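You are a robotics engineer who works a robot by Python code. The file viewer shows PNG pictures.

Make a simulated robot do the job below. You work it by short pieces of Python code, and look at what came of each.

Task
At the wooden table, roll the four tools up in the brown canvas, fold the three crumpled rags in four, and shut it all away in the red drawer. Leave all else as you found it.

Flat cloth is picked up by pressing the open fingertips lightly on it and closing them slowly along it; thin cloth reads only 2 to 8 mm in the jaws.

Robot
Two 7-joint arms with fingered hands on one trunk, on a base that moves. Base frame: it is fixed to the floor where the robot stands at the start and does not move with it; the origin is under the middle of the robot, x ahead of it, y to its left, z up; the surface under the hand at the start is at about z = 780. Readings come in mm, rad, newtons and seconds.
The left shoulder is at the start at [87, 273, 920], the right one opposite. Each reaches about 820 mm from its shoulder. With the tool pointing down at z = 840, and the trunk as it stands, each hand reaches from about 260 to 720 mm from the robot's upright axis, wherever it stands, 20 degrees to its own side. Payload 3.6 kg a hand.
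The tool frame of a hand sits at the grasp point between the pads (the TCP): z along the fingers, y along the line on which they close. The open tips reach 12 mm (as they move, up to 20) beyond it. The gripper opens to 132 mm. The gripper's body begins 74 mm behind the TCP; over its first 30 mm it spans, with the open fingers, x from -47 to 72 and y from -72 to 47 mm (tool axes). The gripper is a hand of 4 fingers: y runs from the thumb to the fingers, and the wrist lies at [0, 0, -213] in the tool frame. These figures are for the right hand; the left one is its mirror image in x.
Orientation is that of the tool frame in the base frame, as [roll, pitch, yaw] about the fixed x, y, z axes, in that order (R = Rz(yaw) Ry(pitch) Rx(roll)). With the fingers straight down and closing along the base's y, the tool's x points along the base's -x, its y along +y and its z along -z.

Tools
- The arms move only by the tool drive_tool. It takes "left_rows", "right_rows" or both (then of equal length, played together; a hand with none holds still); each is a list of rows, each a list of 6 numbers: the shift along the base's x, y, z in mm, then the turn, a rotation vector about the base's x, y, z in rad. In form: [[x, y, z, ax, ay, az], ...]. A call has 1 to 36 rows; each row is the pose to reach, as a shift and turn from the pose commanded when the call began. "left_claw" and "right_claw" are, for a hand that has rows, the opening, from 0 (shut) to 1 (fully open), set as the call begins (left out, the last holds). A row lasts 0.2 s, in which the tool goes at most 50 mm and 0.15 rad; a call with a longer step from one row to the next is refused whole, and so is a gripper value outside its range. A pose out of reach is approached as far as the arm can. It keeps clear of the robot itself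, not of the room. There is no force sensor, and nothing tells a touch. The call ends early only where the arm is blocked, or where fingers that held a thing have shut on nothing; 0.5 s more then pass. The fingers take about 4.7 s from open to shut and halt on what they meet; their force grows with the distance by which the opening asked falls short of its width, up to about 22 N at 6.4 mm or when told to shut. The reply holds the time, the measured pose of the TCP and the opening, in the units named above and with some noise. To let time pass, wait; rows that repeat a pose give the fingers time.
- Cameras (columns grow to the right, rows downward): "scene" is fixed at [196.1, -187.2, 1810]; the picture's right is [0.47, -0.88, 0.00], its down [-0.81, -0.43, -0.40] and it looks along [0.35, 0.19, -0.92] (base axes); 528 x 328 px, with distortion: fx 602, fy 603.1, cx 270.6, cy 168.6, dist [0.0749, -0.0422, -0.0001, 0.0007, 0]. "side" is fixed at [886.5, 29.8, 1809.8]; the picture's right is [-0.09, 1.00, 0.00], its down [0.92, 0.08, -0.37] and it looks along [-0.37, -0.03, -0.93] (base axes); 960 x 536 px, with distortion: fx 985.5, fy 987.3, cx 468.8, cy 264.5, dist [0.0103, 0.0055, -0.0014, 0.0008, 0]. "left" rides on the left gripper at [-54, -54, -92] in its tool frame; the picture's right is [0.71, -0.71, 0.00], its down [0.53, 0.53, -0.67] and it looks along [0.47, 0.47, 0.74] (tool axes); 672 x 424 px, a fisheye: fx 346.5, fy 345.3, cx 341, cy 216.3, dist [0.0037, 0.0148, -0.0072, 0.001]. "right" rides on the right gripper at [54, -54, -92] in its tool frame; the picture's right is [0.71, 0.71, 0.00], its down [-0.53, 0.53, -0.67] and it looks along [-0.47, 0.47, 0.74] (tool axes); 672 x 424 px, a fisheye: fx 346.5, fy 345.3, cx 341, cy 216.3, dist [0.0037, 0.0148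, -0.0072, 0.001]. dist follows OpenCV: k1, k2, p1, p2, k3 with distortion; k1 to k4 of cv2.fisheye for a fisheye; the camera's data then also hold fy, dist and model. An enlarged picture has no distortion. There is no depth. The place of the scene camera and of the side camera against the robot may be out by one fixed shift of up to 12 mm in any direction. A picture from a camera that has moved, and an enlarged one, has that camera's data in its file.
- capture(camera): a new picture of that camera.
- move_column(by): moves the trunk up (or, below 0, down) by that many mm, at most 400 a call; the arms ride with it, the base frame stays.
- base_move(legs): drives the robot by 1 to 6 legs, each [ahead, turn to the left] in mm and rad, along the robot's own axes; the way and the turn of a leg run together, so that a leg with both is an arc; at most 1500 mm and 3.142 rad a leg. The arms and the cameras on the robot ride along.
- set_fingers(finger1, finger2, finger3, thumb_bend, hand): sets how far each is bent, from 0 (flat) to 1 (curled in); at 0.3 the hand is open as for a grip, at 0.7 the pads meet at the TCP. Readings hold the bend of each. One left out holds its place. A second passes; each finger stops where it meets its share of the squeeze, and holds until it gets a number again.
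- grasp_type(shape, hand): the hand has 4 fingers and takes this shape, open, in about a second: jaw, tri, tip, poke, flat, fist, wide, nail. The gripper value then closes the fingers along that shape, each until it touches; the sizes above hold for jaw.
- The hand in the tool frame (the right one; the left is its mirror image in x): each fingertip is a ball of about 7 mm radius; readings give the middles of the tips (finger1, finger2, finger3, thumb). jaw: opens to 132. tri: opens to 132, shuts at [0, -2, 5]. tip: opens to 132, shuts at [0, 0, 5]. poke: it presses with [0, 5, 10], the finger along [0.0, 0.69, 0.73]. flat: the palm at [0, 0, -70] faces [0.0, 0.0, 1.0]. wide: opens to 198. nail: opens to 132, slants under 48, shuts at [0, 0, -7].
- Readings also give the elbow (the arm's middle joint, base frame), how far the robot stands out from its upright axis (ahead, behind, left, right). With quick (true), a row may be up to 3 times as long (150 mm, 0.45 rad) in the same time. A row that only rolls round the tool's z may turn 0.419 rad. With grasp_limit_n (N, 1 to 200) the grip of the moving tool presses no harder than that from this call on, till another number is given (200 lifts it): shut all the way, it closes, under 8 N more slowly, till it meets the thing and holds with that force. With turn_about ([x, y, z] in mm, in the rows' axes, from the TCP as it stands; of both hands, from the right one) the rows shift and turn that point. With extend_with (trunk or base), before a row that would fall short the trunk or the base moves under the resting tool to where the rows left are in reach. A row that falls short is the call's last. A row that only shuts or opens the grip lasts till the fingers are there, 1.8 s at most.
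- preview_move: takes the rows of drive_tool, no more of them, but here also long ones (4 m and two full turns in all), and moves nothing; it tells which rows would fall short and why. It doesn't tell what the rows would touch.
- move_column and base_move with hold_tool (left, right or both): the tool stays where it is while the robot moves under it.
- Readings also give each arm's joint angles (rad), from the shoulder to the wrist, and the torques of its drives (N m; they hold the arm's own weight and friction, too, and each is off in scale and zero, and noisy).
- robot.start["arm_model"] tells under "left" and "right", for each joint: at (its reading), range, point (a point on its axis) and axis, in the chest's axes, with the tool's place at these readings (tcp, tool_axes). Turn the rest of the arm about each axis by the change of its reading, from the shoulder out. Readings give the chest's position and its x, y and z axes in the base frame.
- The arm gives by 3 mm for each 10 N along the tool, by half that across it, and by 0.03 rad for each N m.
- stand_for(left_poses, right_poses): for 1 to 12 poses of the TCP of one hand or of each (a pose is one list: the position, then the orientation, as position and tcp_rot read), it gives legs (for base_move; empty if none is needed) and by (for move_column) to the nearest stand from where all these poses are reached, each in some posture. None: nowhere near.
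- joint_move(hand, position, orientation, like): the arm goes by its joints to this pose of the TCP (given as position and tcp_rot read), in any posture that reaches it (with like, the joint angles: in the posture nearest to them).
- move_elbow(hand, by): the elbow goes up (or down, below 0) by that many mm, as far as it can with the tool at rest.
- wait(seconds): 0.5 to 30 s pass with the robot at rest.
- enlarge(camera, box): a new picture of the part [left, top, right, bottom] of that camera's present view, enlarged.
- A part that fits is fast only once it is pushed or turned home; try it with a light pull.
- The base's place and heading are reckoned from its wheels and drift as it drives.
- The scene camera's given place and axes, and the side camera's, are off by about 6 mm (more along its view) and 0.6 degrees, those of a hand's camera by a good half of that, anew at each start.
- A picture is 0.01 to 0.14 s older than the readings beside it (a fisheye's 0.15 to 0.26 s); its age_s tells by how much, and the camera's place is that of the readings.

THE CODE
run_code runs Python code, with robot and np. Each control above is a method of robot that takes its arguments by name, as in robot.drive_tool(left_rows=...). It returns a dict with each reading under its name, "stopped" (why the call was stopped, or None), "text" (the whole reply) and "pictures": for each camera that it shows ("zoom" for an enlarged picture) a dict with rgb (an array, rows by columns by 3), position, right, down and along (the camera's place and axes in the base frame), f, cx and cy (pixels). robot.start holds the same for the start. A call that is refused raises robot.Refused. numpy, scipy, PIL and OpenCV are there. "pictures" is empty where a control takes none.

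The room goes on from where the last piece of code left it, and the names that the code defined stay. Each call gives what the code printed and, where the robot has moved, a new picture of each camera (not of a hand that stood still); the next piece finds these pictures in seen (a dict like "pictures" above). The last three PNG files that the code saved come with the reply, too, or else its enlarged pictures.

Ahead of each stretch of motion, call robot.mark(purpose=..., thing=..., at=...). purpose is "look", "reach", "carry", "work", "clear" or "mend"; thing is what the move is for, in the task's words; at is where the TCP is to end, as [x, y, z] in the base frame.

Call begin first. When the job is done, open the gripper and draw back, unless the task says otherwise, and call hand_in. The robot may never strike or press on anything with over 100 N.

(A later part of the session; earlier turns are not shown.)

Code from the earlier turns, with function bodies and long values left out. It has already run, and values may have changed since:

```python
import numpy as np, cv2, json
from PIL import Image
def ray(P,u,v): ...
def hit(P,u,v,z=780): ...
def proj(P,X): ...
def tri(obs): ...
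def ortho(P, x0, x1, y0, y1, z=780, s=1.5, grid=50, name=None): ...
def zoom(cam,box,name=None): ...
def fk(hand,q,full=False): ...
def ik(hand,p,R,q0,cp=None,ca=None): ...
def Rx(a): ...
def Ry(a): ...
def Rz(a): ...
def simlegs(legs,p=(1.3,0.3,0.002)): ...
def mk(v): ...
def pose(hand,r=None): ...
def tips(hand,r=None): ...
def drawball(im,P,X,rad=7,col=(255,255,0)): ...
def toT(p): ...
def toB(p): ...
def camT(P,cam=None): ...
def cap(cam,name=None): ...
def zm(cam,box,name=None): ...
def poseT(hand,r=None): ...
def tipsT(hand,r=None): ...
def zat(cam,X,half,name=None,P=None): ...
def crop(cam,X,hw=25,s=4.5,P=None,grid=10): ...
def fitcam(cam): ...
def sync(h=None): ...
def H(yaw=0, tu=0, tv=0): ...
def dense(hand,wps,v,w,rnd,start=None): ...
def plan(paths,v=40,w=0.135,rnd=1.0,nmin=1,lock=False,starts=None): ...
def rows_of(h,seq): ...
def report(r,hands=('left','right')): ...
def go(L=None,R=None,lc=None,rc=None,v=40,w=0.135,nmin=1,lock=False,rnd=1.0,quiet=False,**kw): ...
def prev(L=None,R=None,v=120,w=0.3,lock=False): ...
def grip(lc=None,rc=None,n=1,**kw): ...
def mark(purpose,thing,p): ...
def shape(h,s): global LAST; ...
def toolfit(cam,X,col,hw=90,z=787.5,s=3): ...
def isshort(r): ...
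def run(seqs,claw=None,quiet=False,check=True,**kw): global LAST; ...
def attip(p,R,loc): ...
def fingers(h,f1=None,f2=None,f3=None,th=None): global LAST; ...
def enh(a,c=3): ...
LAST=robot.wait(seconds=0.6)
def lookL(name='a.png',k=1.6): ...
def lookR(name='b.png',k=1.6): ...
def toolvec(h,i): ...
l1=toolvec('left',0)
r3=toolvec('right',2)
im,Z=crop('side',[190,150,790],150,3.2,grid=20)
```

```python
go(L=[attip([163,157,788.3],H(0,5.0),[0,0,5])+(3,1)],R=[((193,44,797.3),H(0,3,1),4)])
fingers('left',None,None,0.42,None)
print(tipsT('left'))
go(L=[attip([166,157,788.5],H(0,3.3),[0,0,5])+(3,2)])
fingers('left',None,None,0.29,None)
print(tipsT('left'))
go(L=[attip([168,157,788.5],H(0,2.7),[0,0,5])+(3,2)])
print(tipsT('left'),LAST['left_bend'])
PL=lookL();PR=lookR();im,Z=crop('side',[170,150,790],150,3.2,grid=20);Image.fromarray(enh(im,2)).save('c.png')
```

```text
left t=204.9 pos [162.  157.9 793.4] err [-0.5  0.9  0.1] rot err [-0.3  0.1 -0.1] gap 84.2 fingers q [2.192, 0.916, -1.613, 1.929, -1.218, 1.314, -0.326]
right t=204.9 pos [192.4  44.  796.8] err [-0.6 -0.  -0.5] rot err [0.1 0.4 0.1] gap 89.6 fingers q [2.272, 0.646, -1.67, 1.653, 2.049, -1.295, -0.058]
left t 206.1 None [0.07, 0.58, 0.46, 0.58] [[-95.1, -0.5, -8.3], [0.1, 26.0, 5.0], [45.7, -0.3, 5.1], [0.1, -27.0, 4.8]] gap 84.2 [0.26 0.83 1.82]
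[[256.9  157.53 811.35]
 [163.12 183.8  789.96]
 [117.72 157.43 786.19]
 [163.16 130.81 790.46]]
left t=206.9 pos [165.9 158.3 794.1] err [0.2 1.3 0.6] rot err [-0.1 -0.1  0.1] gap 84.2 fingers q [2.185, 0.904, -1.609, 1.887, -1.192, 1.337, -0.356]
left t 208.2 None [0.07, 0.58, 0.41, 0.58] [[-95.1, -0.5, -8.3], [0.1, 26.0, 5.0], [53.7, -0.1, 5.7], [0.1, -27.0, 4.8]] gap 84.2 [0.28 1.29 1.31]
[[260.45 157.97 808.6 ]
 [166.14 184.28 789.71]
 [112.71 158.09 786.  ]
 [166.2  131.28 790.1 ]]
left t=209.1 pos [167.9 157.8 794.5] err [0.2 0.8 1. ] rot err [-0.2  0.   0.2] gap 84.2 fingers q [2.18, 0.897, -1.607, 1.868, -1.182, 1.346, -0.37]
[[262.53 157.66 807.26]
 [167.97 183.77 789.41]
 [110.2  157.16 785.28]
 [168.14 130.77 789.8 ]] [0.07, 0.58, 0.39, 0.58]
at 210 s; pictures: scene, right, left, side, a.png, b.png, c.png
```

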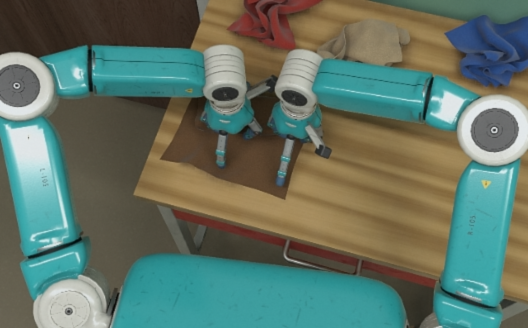

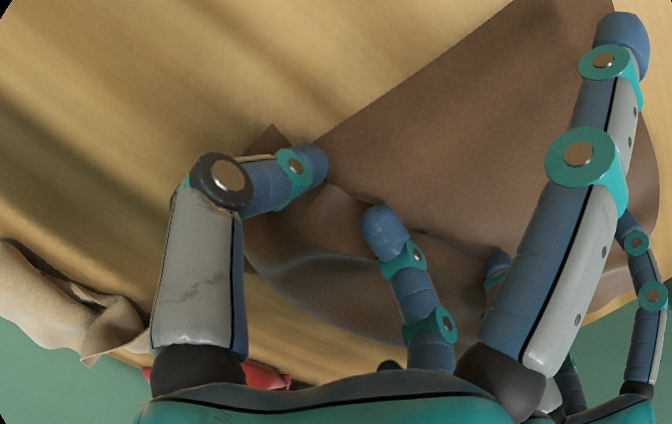

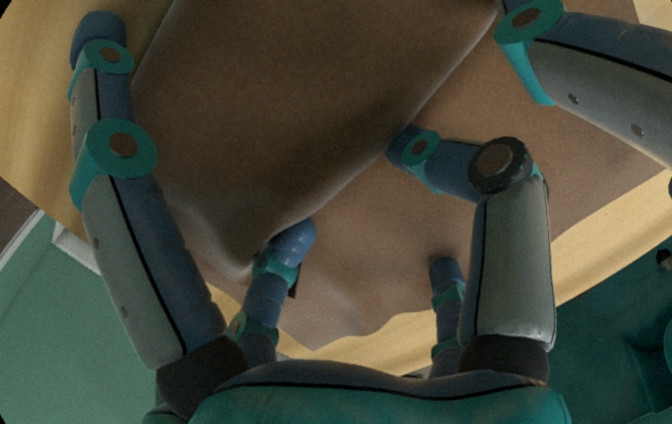

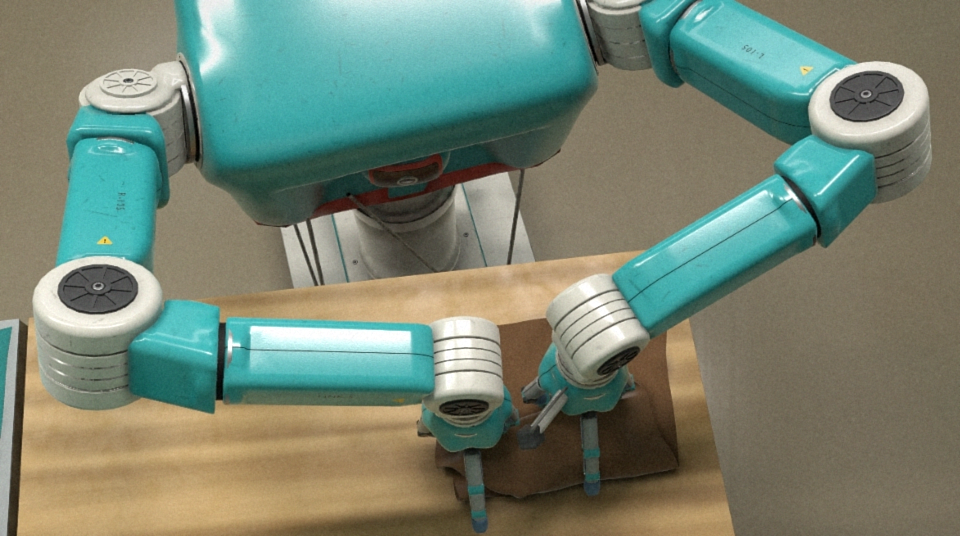

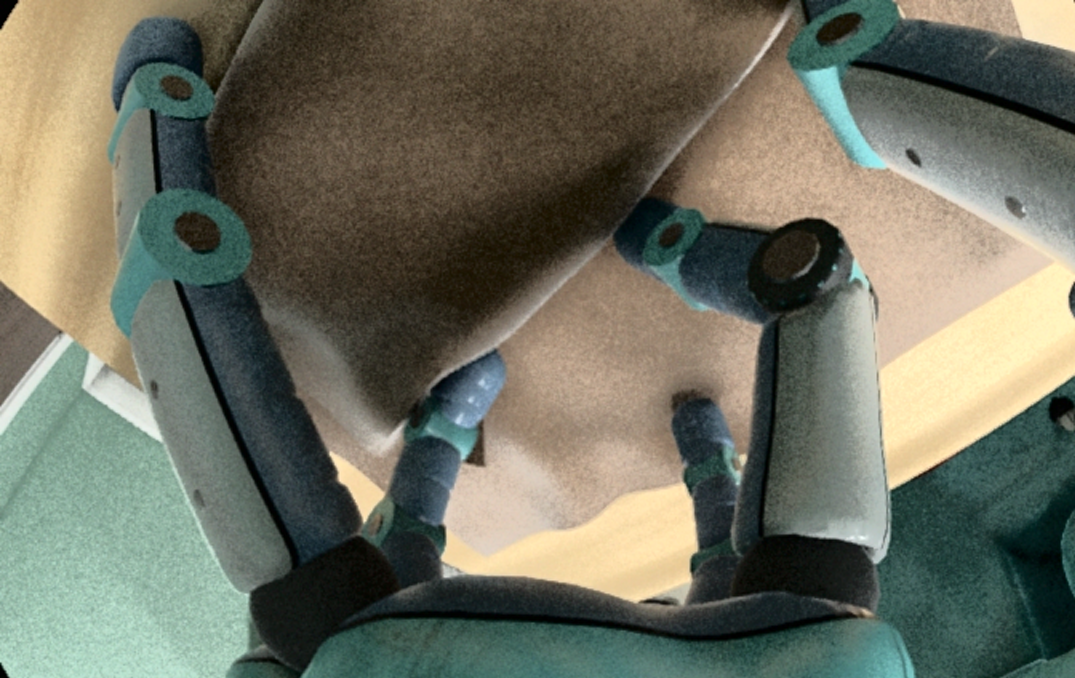

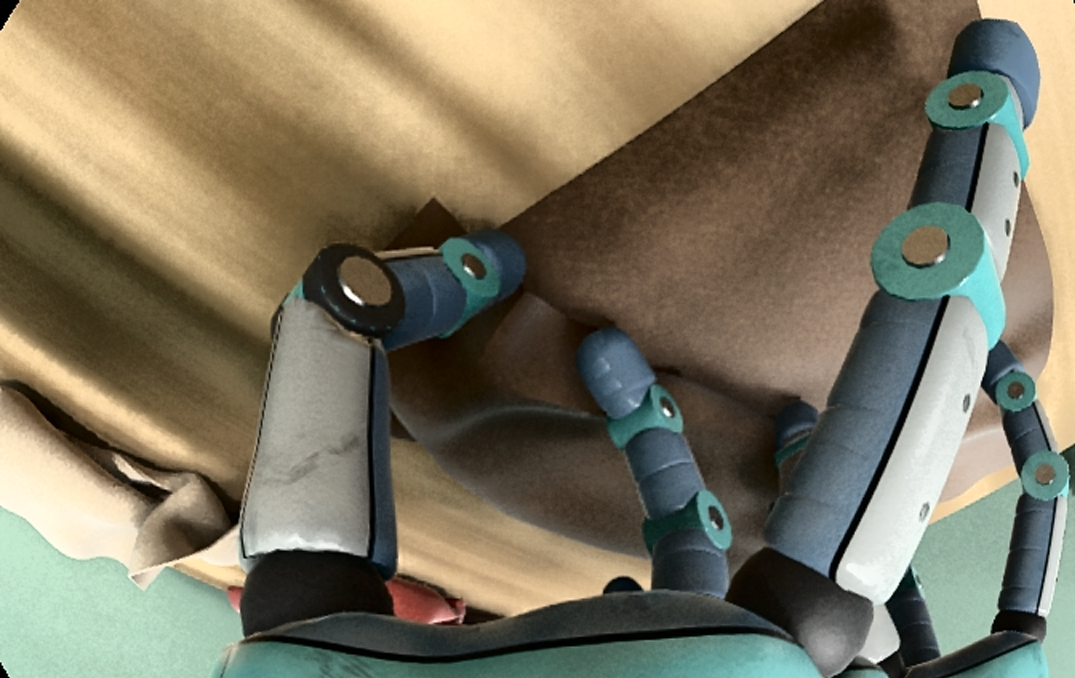

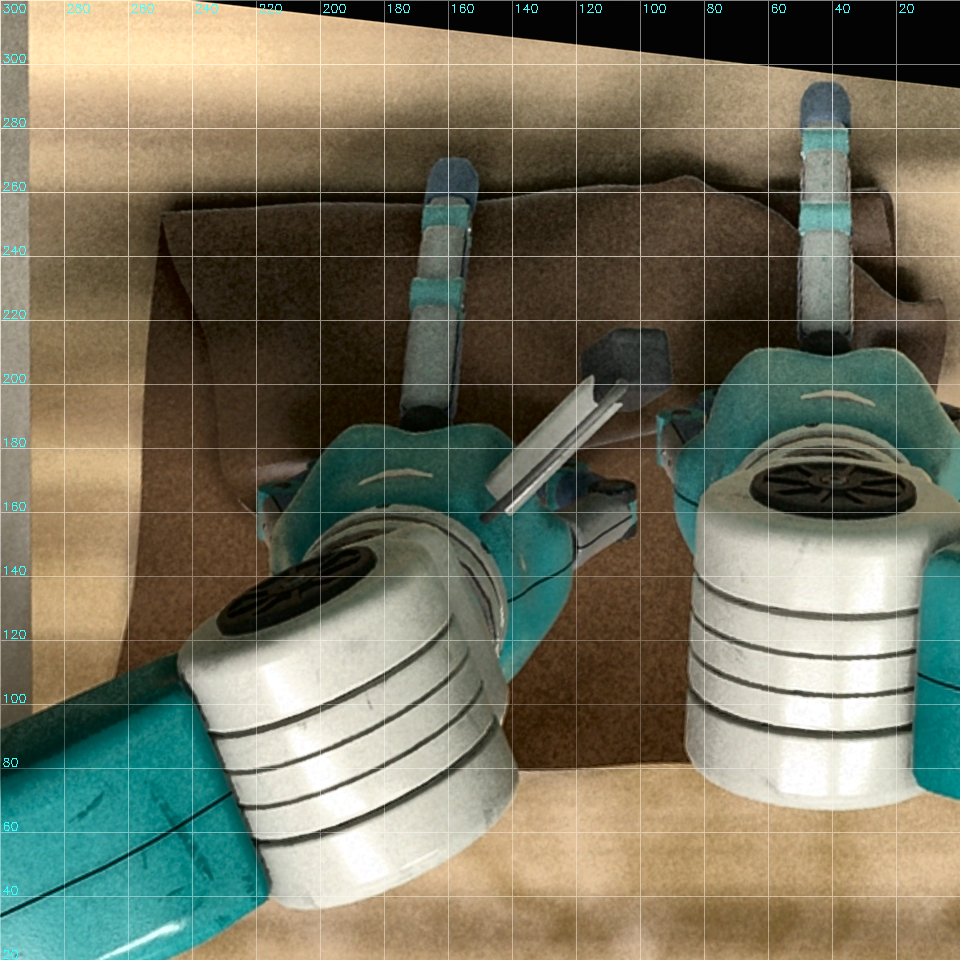

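```python
go(L=[attip([170,157,788.6],H(0,3.0),[0,0,5])+(3,1)],grasp_limit_n=200)
print(tipsT('left'),LAST['left_bend'])
fingers('left',None,None,0.22,None)
print(tipsT('left'))
PL=lookL();im,Z=crop('scene',[160,150,783],140,3.4,grid=20);Image.fromarray(enh(im,3)).save('b.png');im,Z=crop('side',[170,150,790],150,3.2,grid=20);Image.fromarray(enh(im,2)).save('c.png')
```

```text
left t=210.7 pos [169.1 158.5 793.5] err [-0.7  1.5 -0.1] rot err [-0.2  0.2  0.2] gap 84.2 fingers q [2.178, 0.897, -1.609, 1.866, -1.185, 1.344, -0.37]
[[263.67 158.33 806.45]
 [169.14 184.45 788.41]
 [ 95.34 158.48 784.58]
 [169.32 131.45 788.8 ]] [0.07, 0.58, 0.29, 0.58]
left t 211.6 None [0.07, 0.58, 0.22, 0.58] [[-95.1, -0.5, -8.3], [0.1, 26.0, 5.0], [80.8, -0.1, 1.2], [0.1, -27.0, 4.8]] gap 84.2 [-0.77  1.39 -0.29]
[[263.52 158.26 806.44]
 [169.04 184.37 788.21]
 [ 88.34 157.99 787.98]
 [169.21 131.37 788.6 ]]
at 212 s; pictures: scene, side, a.png, b.png, c.png
```

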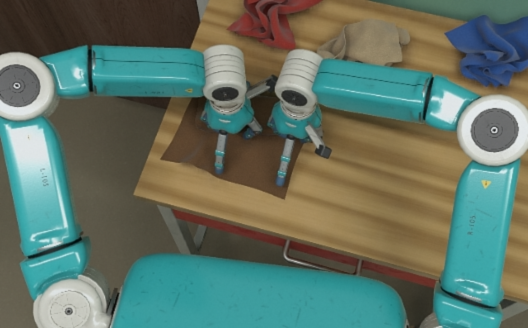

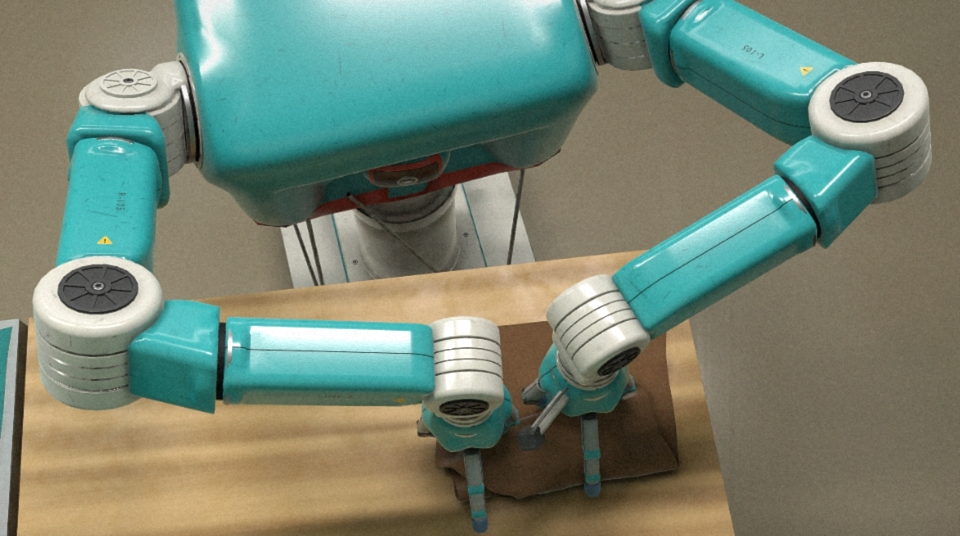

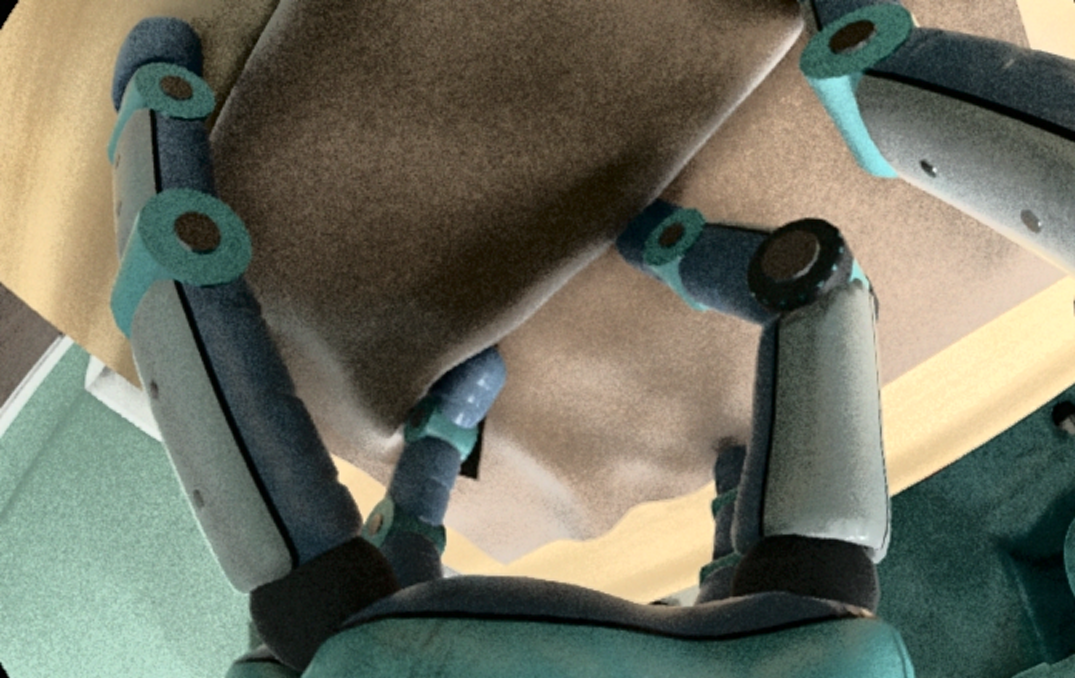

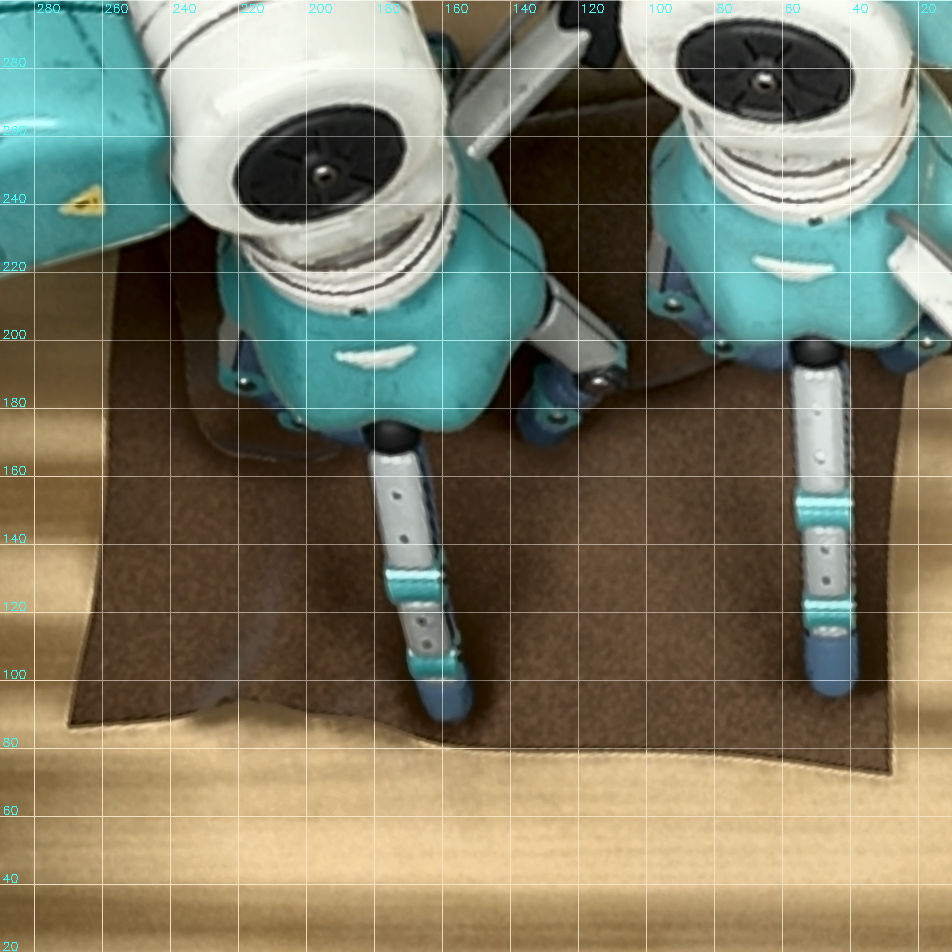

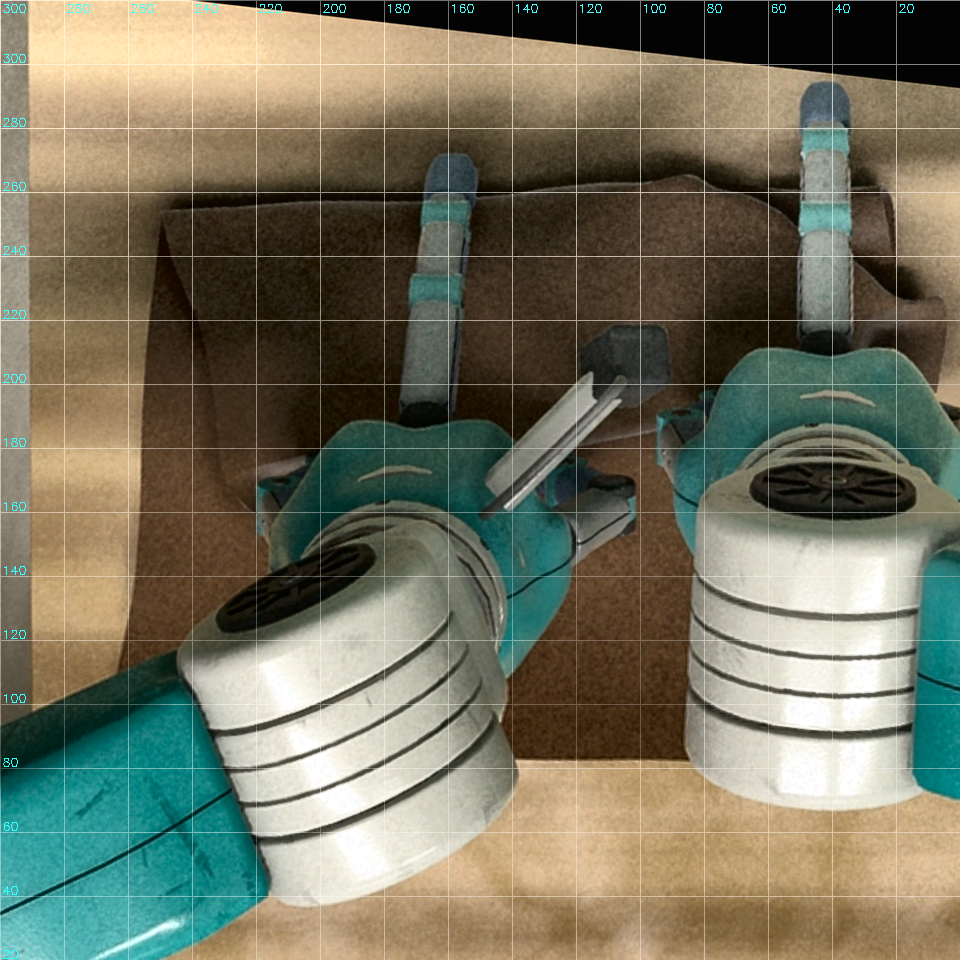

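```python
Rr=H(0,4,-5)
tgt=attip([97,133,785.2],Rr,[0,73,5]);print(tgt[0])
prev(R=[((186,44,812),H(0,3,1)),(tgt[0]+[10,-8,22],Rr),tgt])
```

```text
[ 96.43  60.71 796.53]
2 rows: every row is in reach
at 212 s; pictures: scene, side
```

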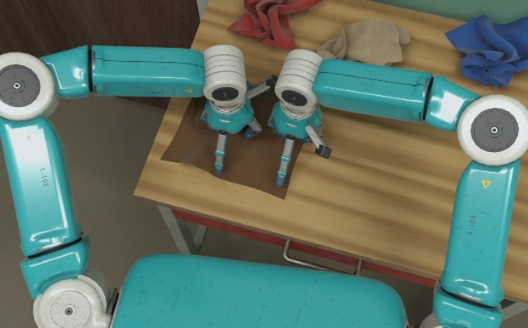

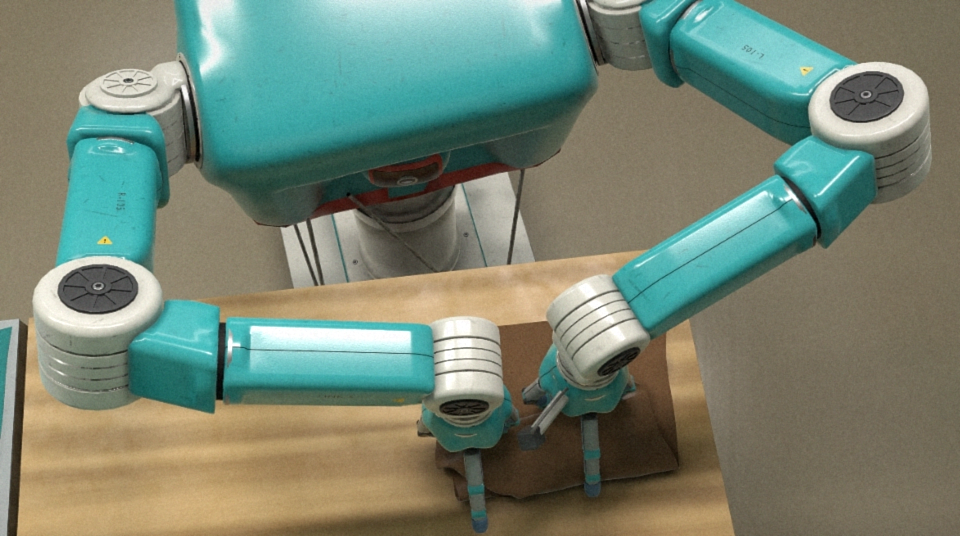

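```python
mark('work','brown canvas',tgt[0])
go(R=[((187,40,806),H(0,3,1),8),((150,36,816),H(0,3,-1),22),((100,54,812),Rr,22)])
fingers('right',None,0.3,None,None)
fingers('left',None,None,0.0,None)
go(R=[(tgt[0]+[0,0,6],Rr,8),(tgt[0],Rr,3)])
print(tipsT('right'),LAST['right_bend'])
mark('work','brown canvas',[182,157,795])
go(L=[attip([182,157,790],H(0,3.0),[0,0,5])+(2,)])
print(tipsT('left'),tipsT('right'))
PL=lookL();PR=lookR();im,Z=crop('side',[170,150,790],150,3.2,grid=20);Image.fromarray(enh(im,2)).save('c.png')
```

```text
right t=213.3 pos [ 99.4  53.7 811.2] err [-0.6 -0.3 -0.8] rot err [ 0.1 -0.1  0.2] gap 89.6 fingers q [2.417, 0.553, -1.632, 1.817, 2.124, -1.333, 0.194]
right t 214.5 None [0.0, 0.4, 0.05, 0.64] [[101.2, 0.5, -14.4], [0.7, 54.8, 8.5], [-96.7, -0.8, -10.3], [-0.1, -18.3, 6.0]] gap 89.6 [-0.49 -0.22 -0.7 ]
left t 215.4 None [0.07, 0.58, 0.0, 0.58] [[-95.1, -0.5, -8.3], [0.1, 26.0, 5.0], [98.8, 0.0, -11.3], [0.1, -27.0, 4.8]] gap 84.2 [-0.67  1.37 -0.39]
right t=216.7 pos [ 96.   60.9 796.7] err [-0.5  0.1  0.2] rot err [ 0.4 -0.1  0.2] gap 89.6 fingers q [2.4, 0.522, -1.639, 1.819, 2.1, -1.302, 0.22]
[[ -6.    61.93 803.7 ]
 [ 96.33 134.65 786.13]
 [191.68  61.41 813.96]
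 [ 96.51  42.14 792.19]] [0.0, 0.29, 0.05, 0.64]
left t=218.4 pos [181.2 158.2 794.9] err [-0.6  1.2 -0.1] rot err [-0.2  0.1  0.2] gap 84.2 fingers q [2.169, 0.88, -1.607, 1.815, -1.187, 1.354, -0.403]
[[275.74 158.05 808.04]
 [181.25 184.17 789.81]
 [ 81.94 157.87 801.15]
 [181.42 131.17 790.2 ]] [[ -6.    61.87 803.6 ]
 [ 96.3  134.52 785.6 ]
 [191.7   61.34 813.47]
 [ 96.47  42.03 791.95]]
at 218 s; pictures: scene, right, left, side, a.png, b.png, c.png
```

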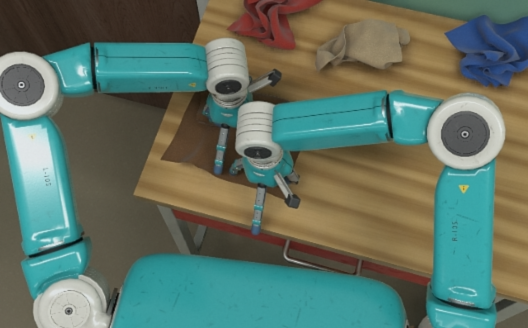

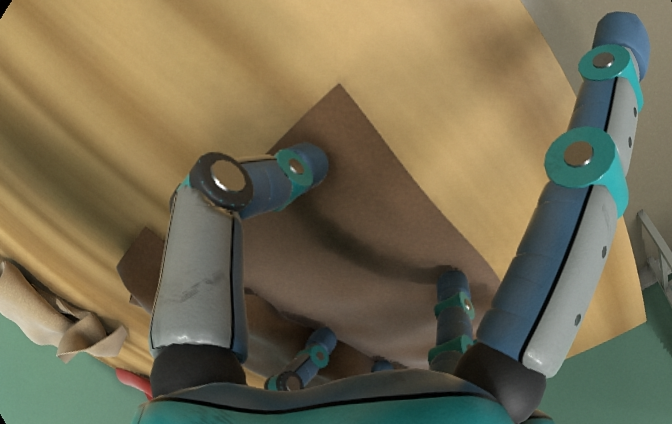

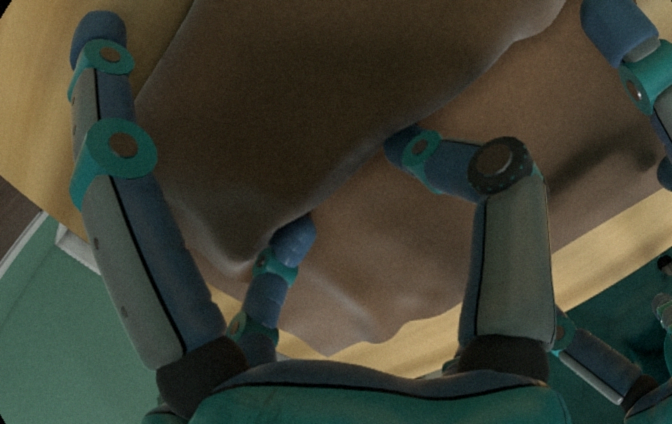

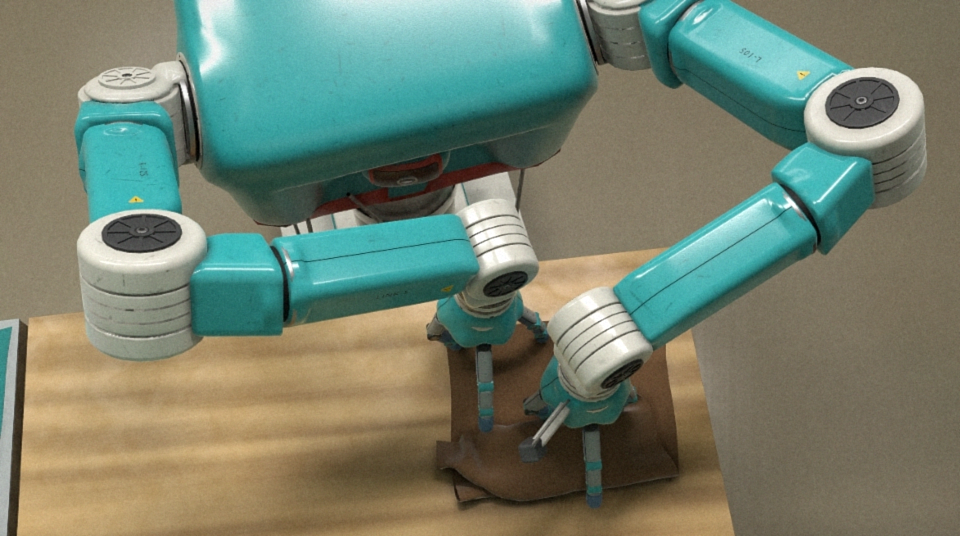

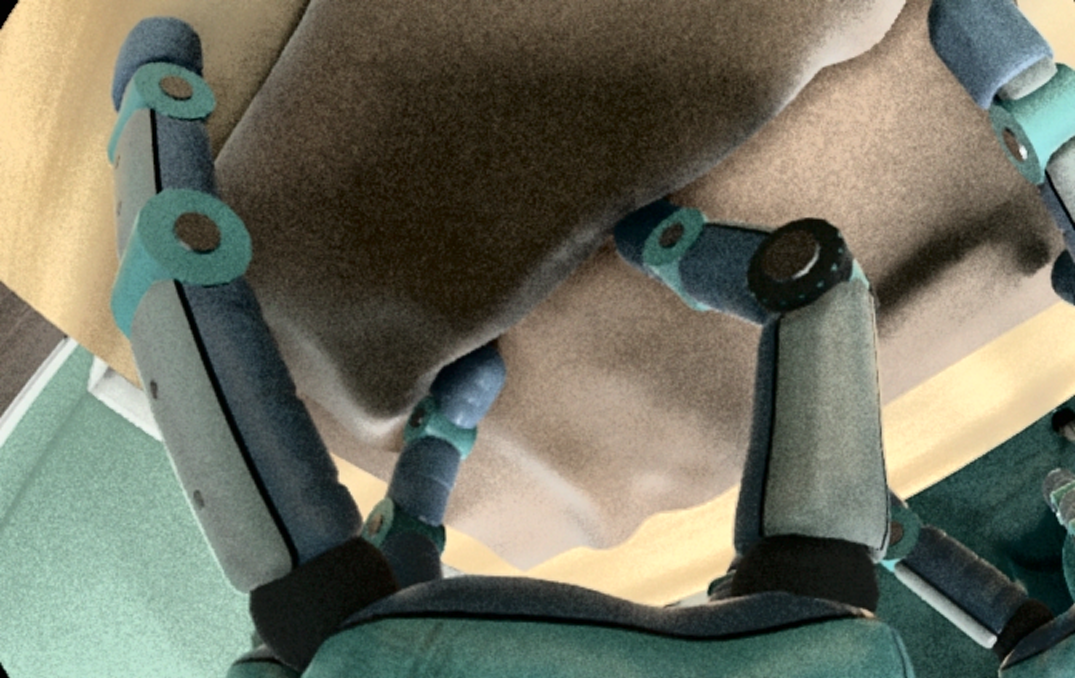

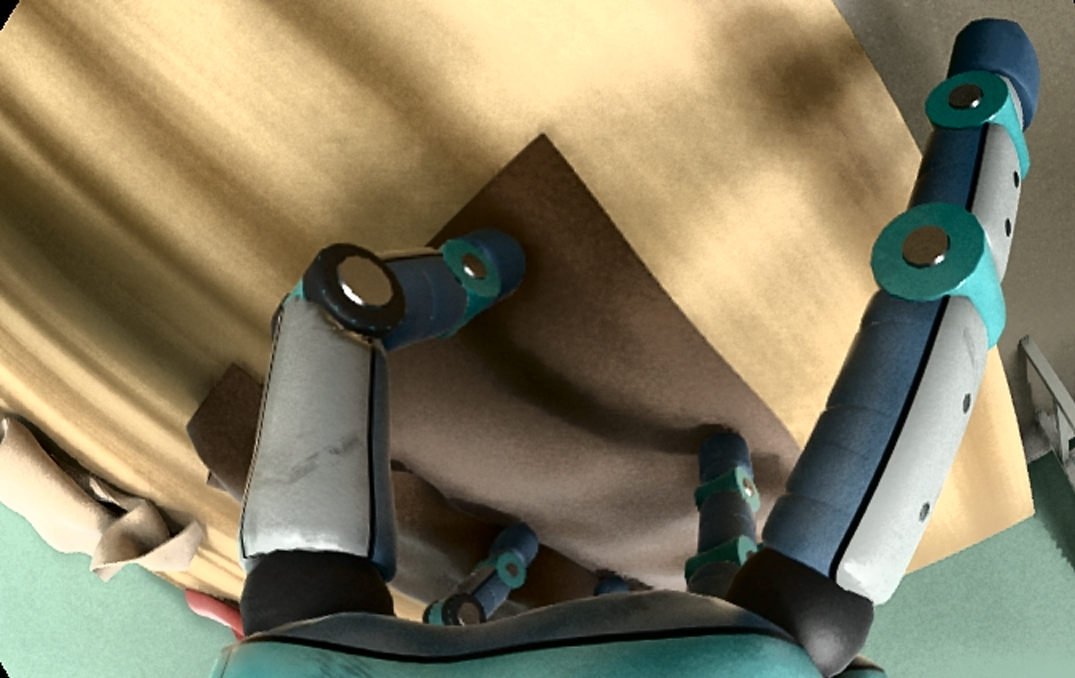

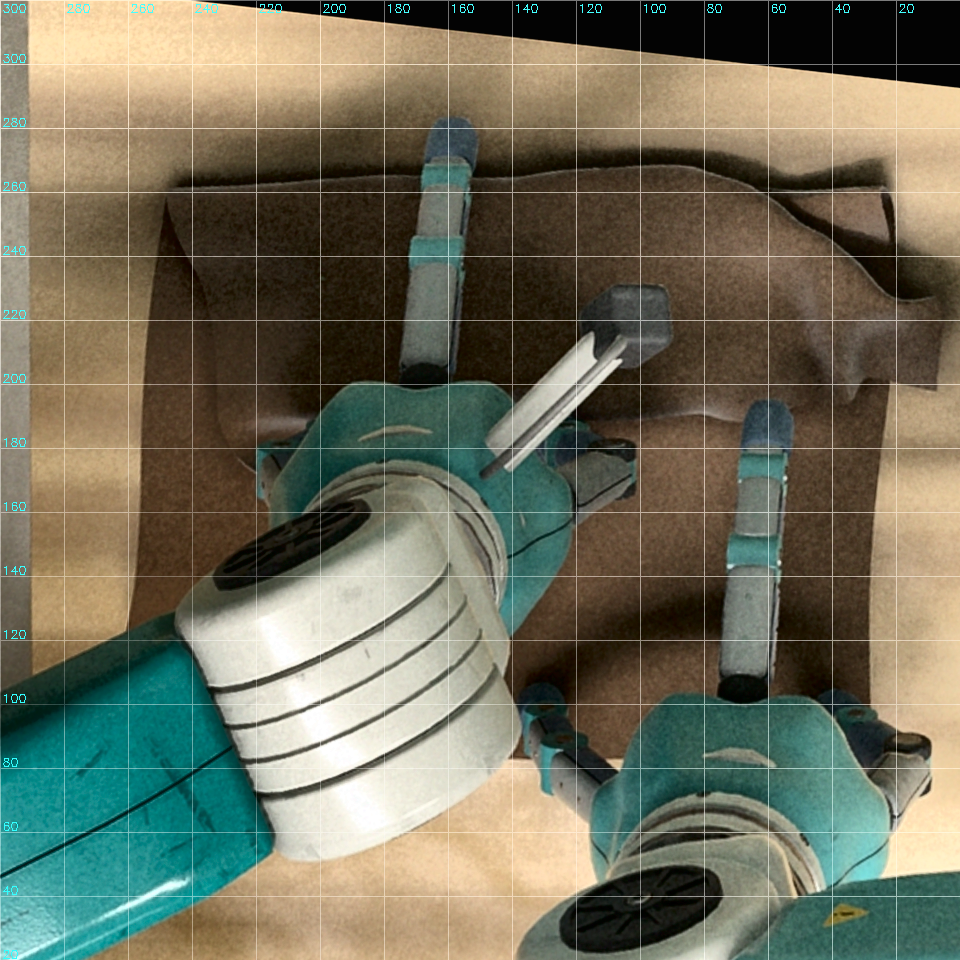

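```python
go(R=[(tgt[0]+[0,0,-2.2],Rr,3)],L=[attip([183,157,790],H(0,3.0),[0,0,5])+(2,)])
go(L=[attip([196,157,791.5],H(0,3.0),[0,0,5])+(2,)])
print(tipsT('left'),tipsT('right'))
PL=lookL();im,Z=crop('scene',[190,150,790],140,3.4,grid=20);Image.fromarray(enh(im,3)).save('b.png');im,Z=crop('side',[170,150,790],150,3.2,grid=20);Image.fromarray(enh(im,2)).save('c.png')
```

```text
left t=219.0 pos [182.5 157.4 794.6] err [-0.3  0.4 -0.4] rot err [-0.2 -0.   0.2] gap 84.2 fingers q [2.169, 0.876, -1.607, 1.81, -1.189, 1.354, -0.405]
right t=219.0 pos [ 96.3  60.8 795.6] err [-0.2  0.1  1.3] rot err [ 0.6 -0.1  0.2] gap 89.6 fingers q [2.396, 0.522, -1.641, 1.82, 2.094, -1.299, 0.22]
left t=220.8 pos [194.9 157.3 795.9] err [-0.9  0.3 -0.6] rot err [-0.2  0.1  0.2] gap 84.2 fingers q [2.161, 0.857, -1.606, 1.752, -1.187, 1.368, -0.44]
[[289.44 157.13 809.04]
 [194.95 183.24 790.81]
 [ 95.64 156.95 802.15]
 [195.12 130.25 791.2 ]] [[ -5.7   61.9  802.41]
 [ 96.67 134.64 785.2 ]
 [191.98  61.2  812.66]
 [ 96.79  42.1  790.8 ]]
at 221 s; pictures: scene, left, side, a.png, b.png, c.png
```

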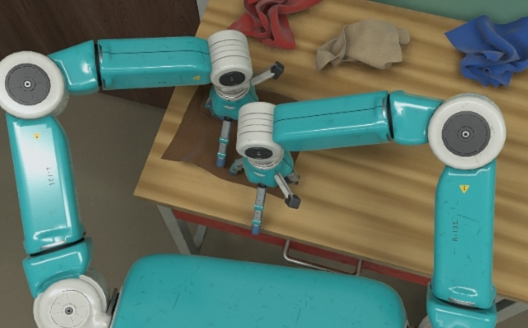

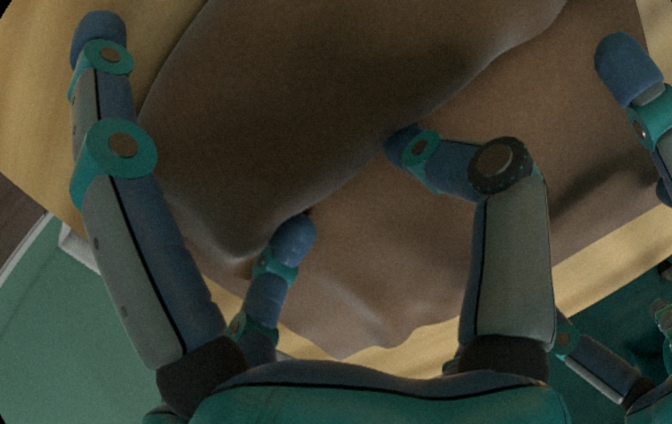

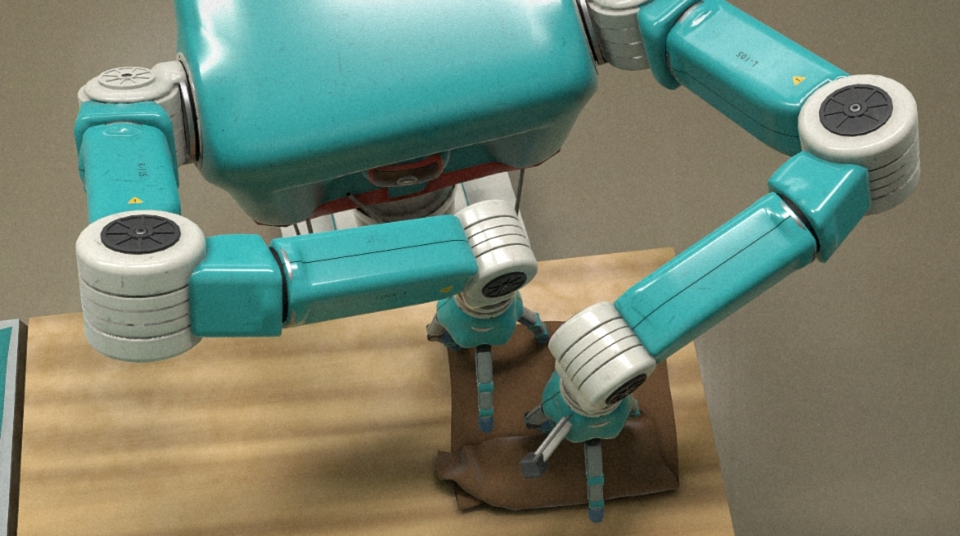

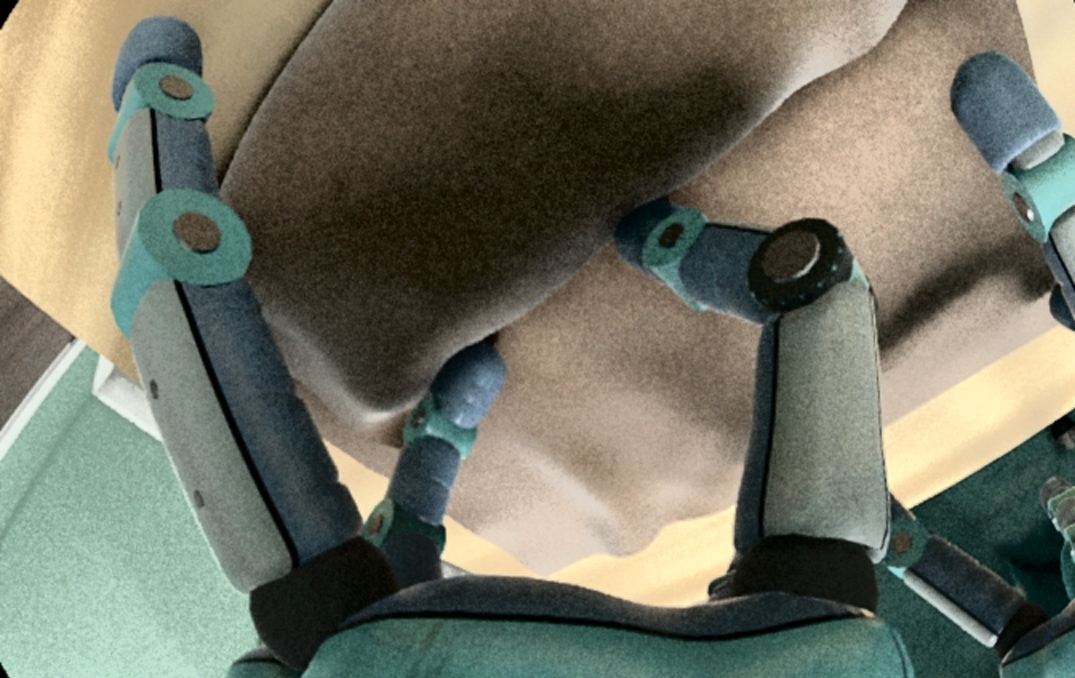

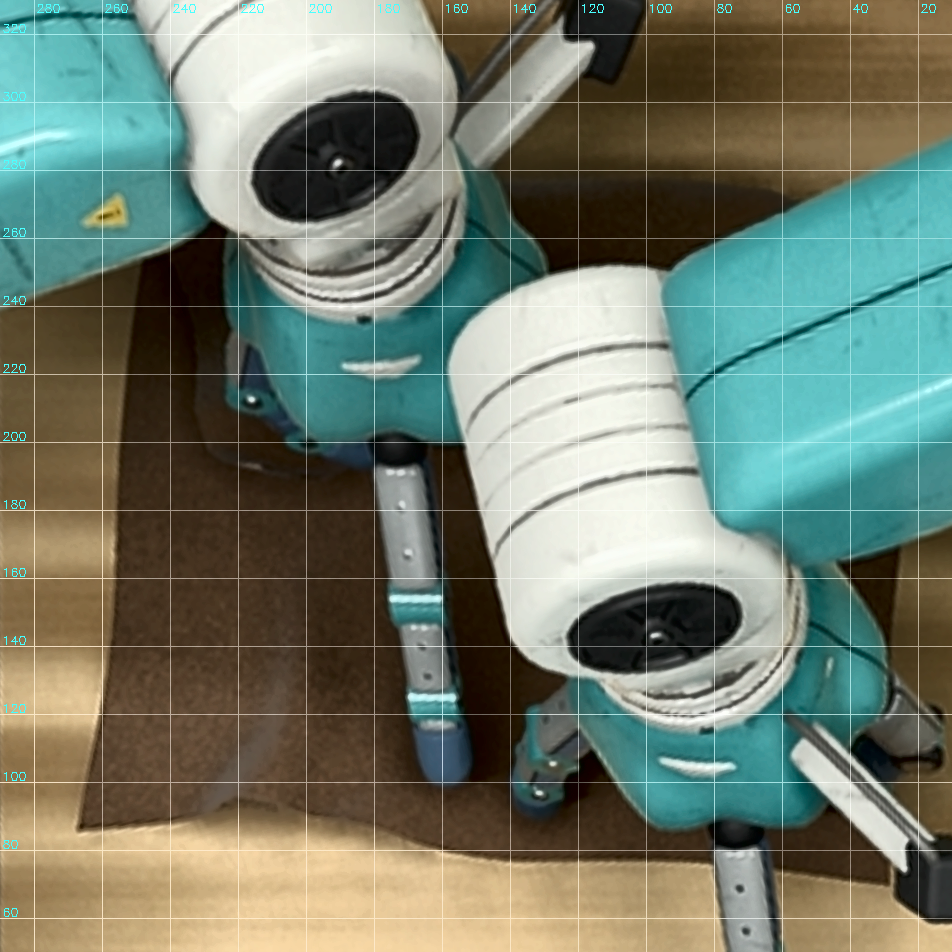

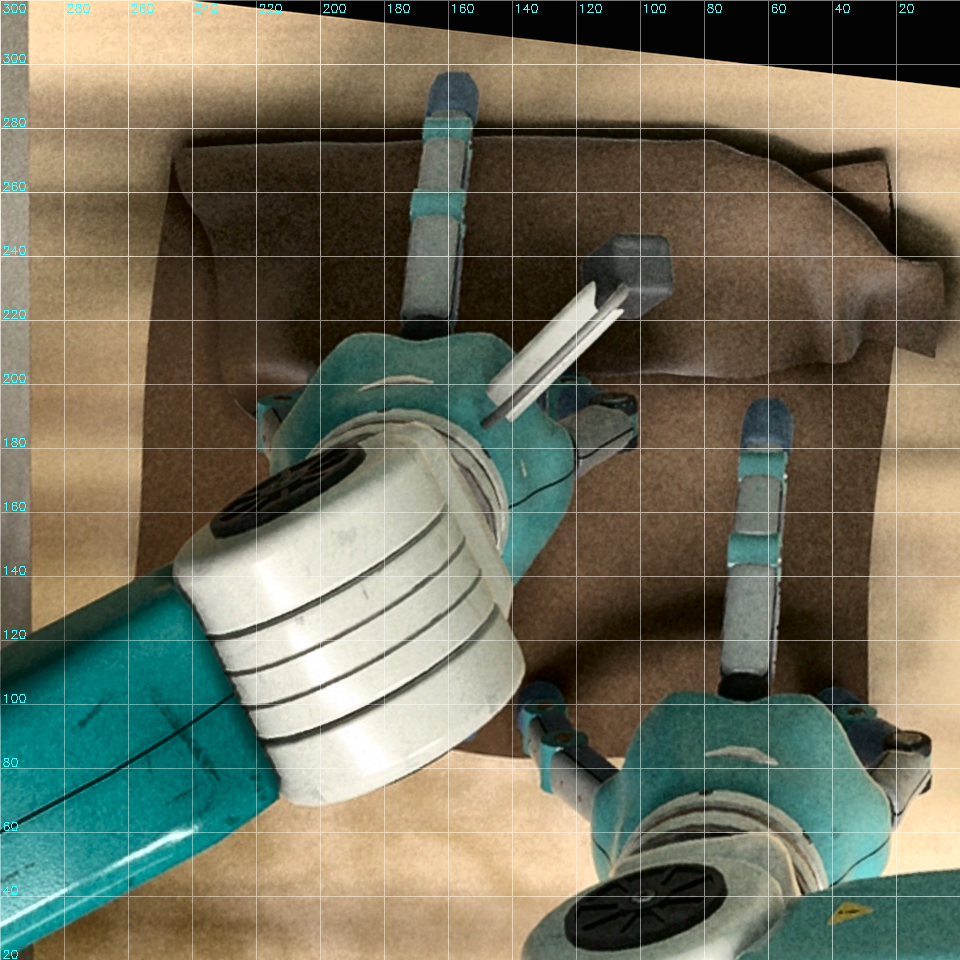

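```python
Z=zm('right',[200,240,460,400]);Image.fromarray(cv2.resize(enh(Z['rgb'],4),None,fx=1.5,fy=1.5)).save('a.png');ZR=Z
Z=zm('left',[200,120,460,330]);Image.fromarray(cv2.resize(enh(Z['rgb'],4),None,fx=1.5,fy=1.5)).save('b.png');ZL=Z
im,Z=crop('side',[235,60,790],65,7,grid=20);Image.fromarray(enh(im,3)).save('c.png')
```

```text
at 221 s; pictures: a.png, b.png, c.png
```

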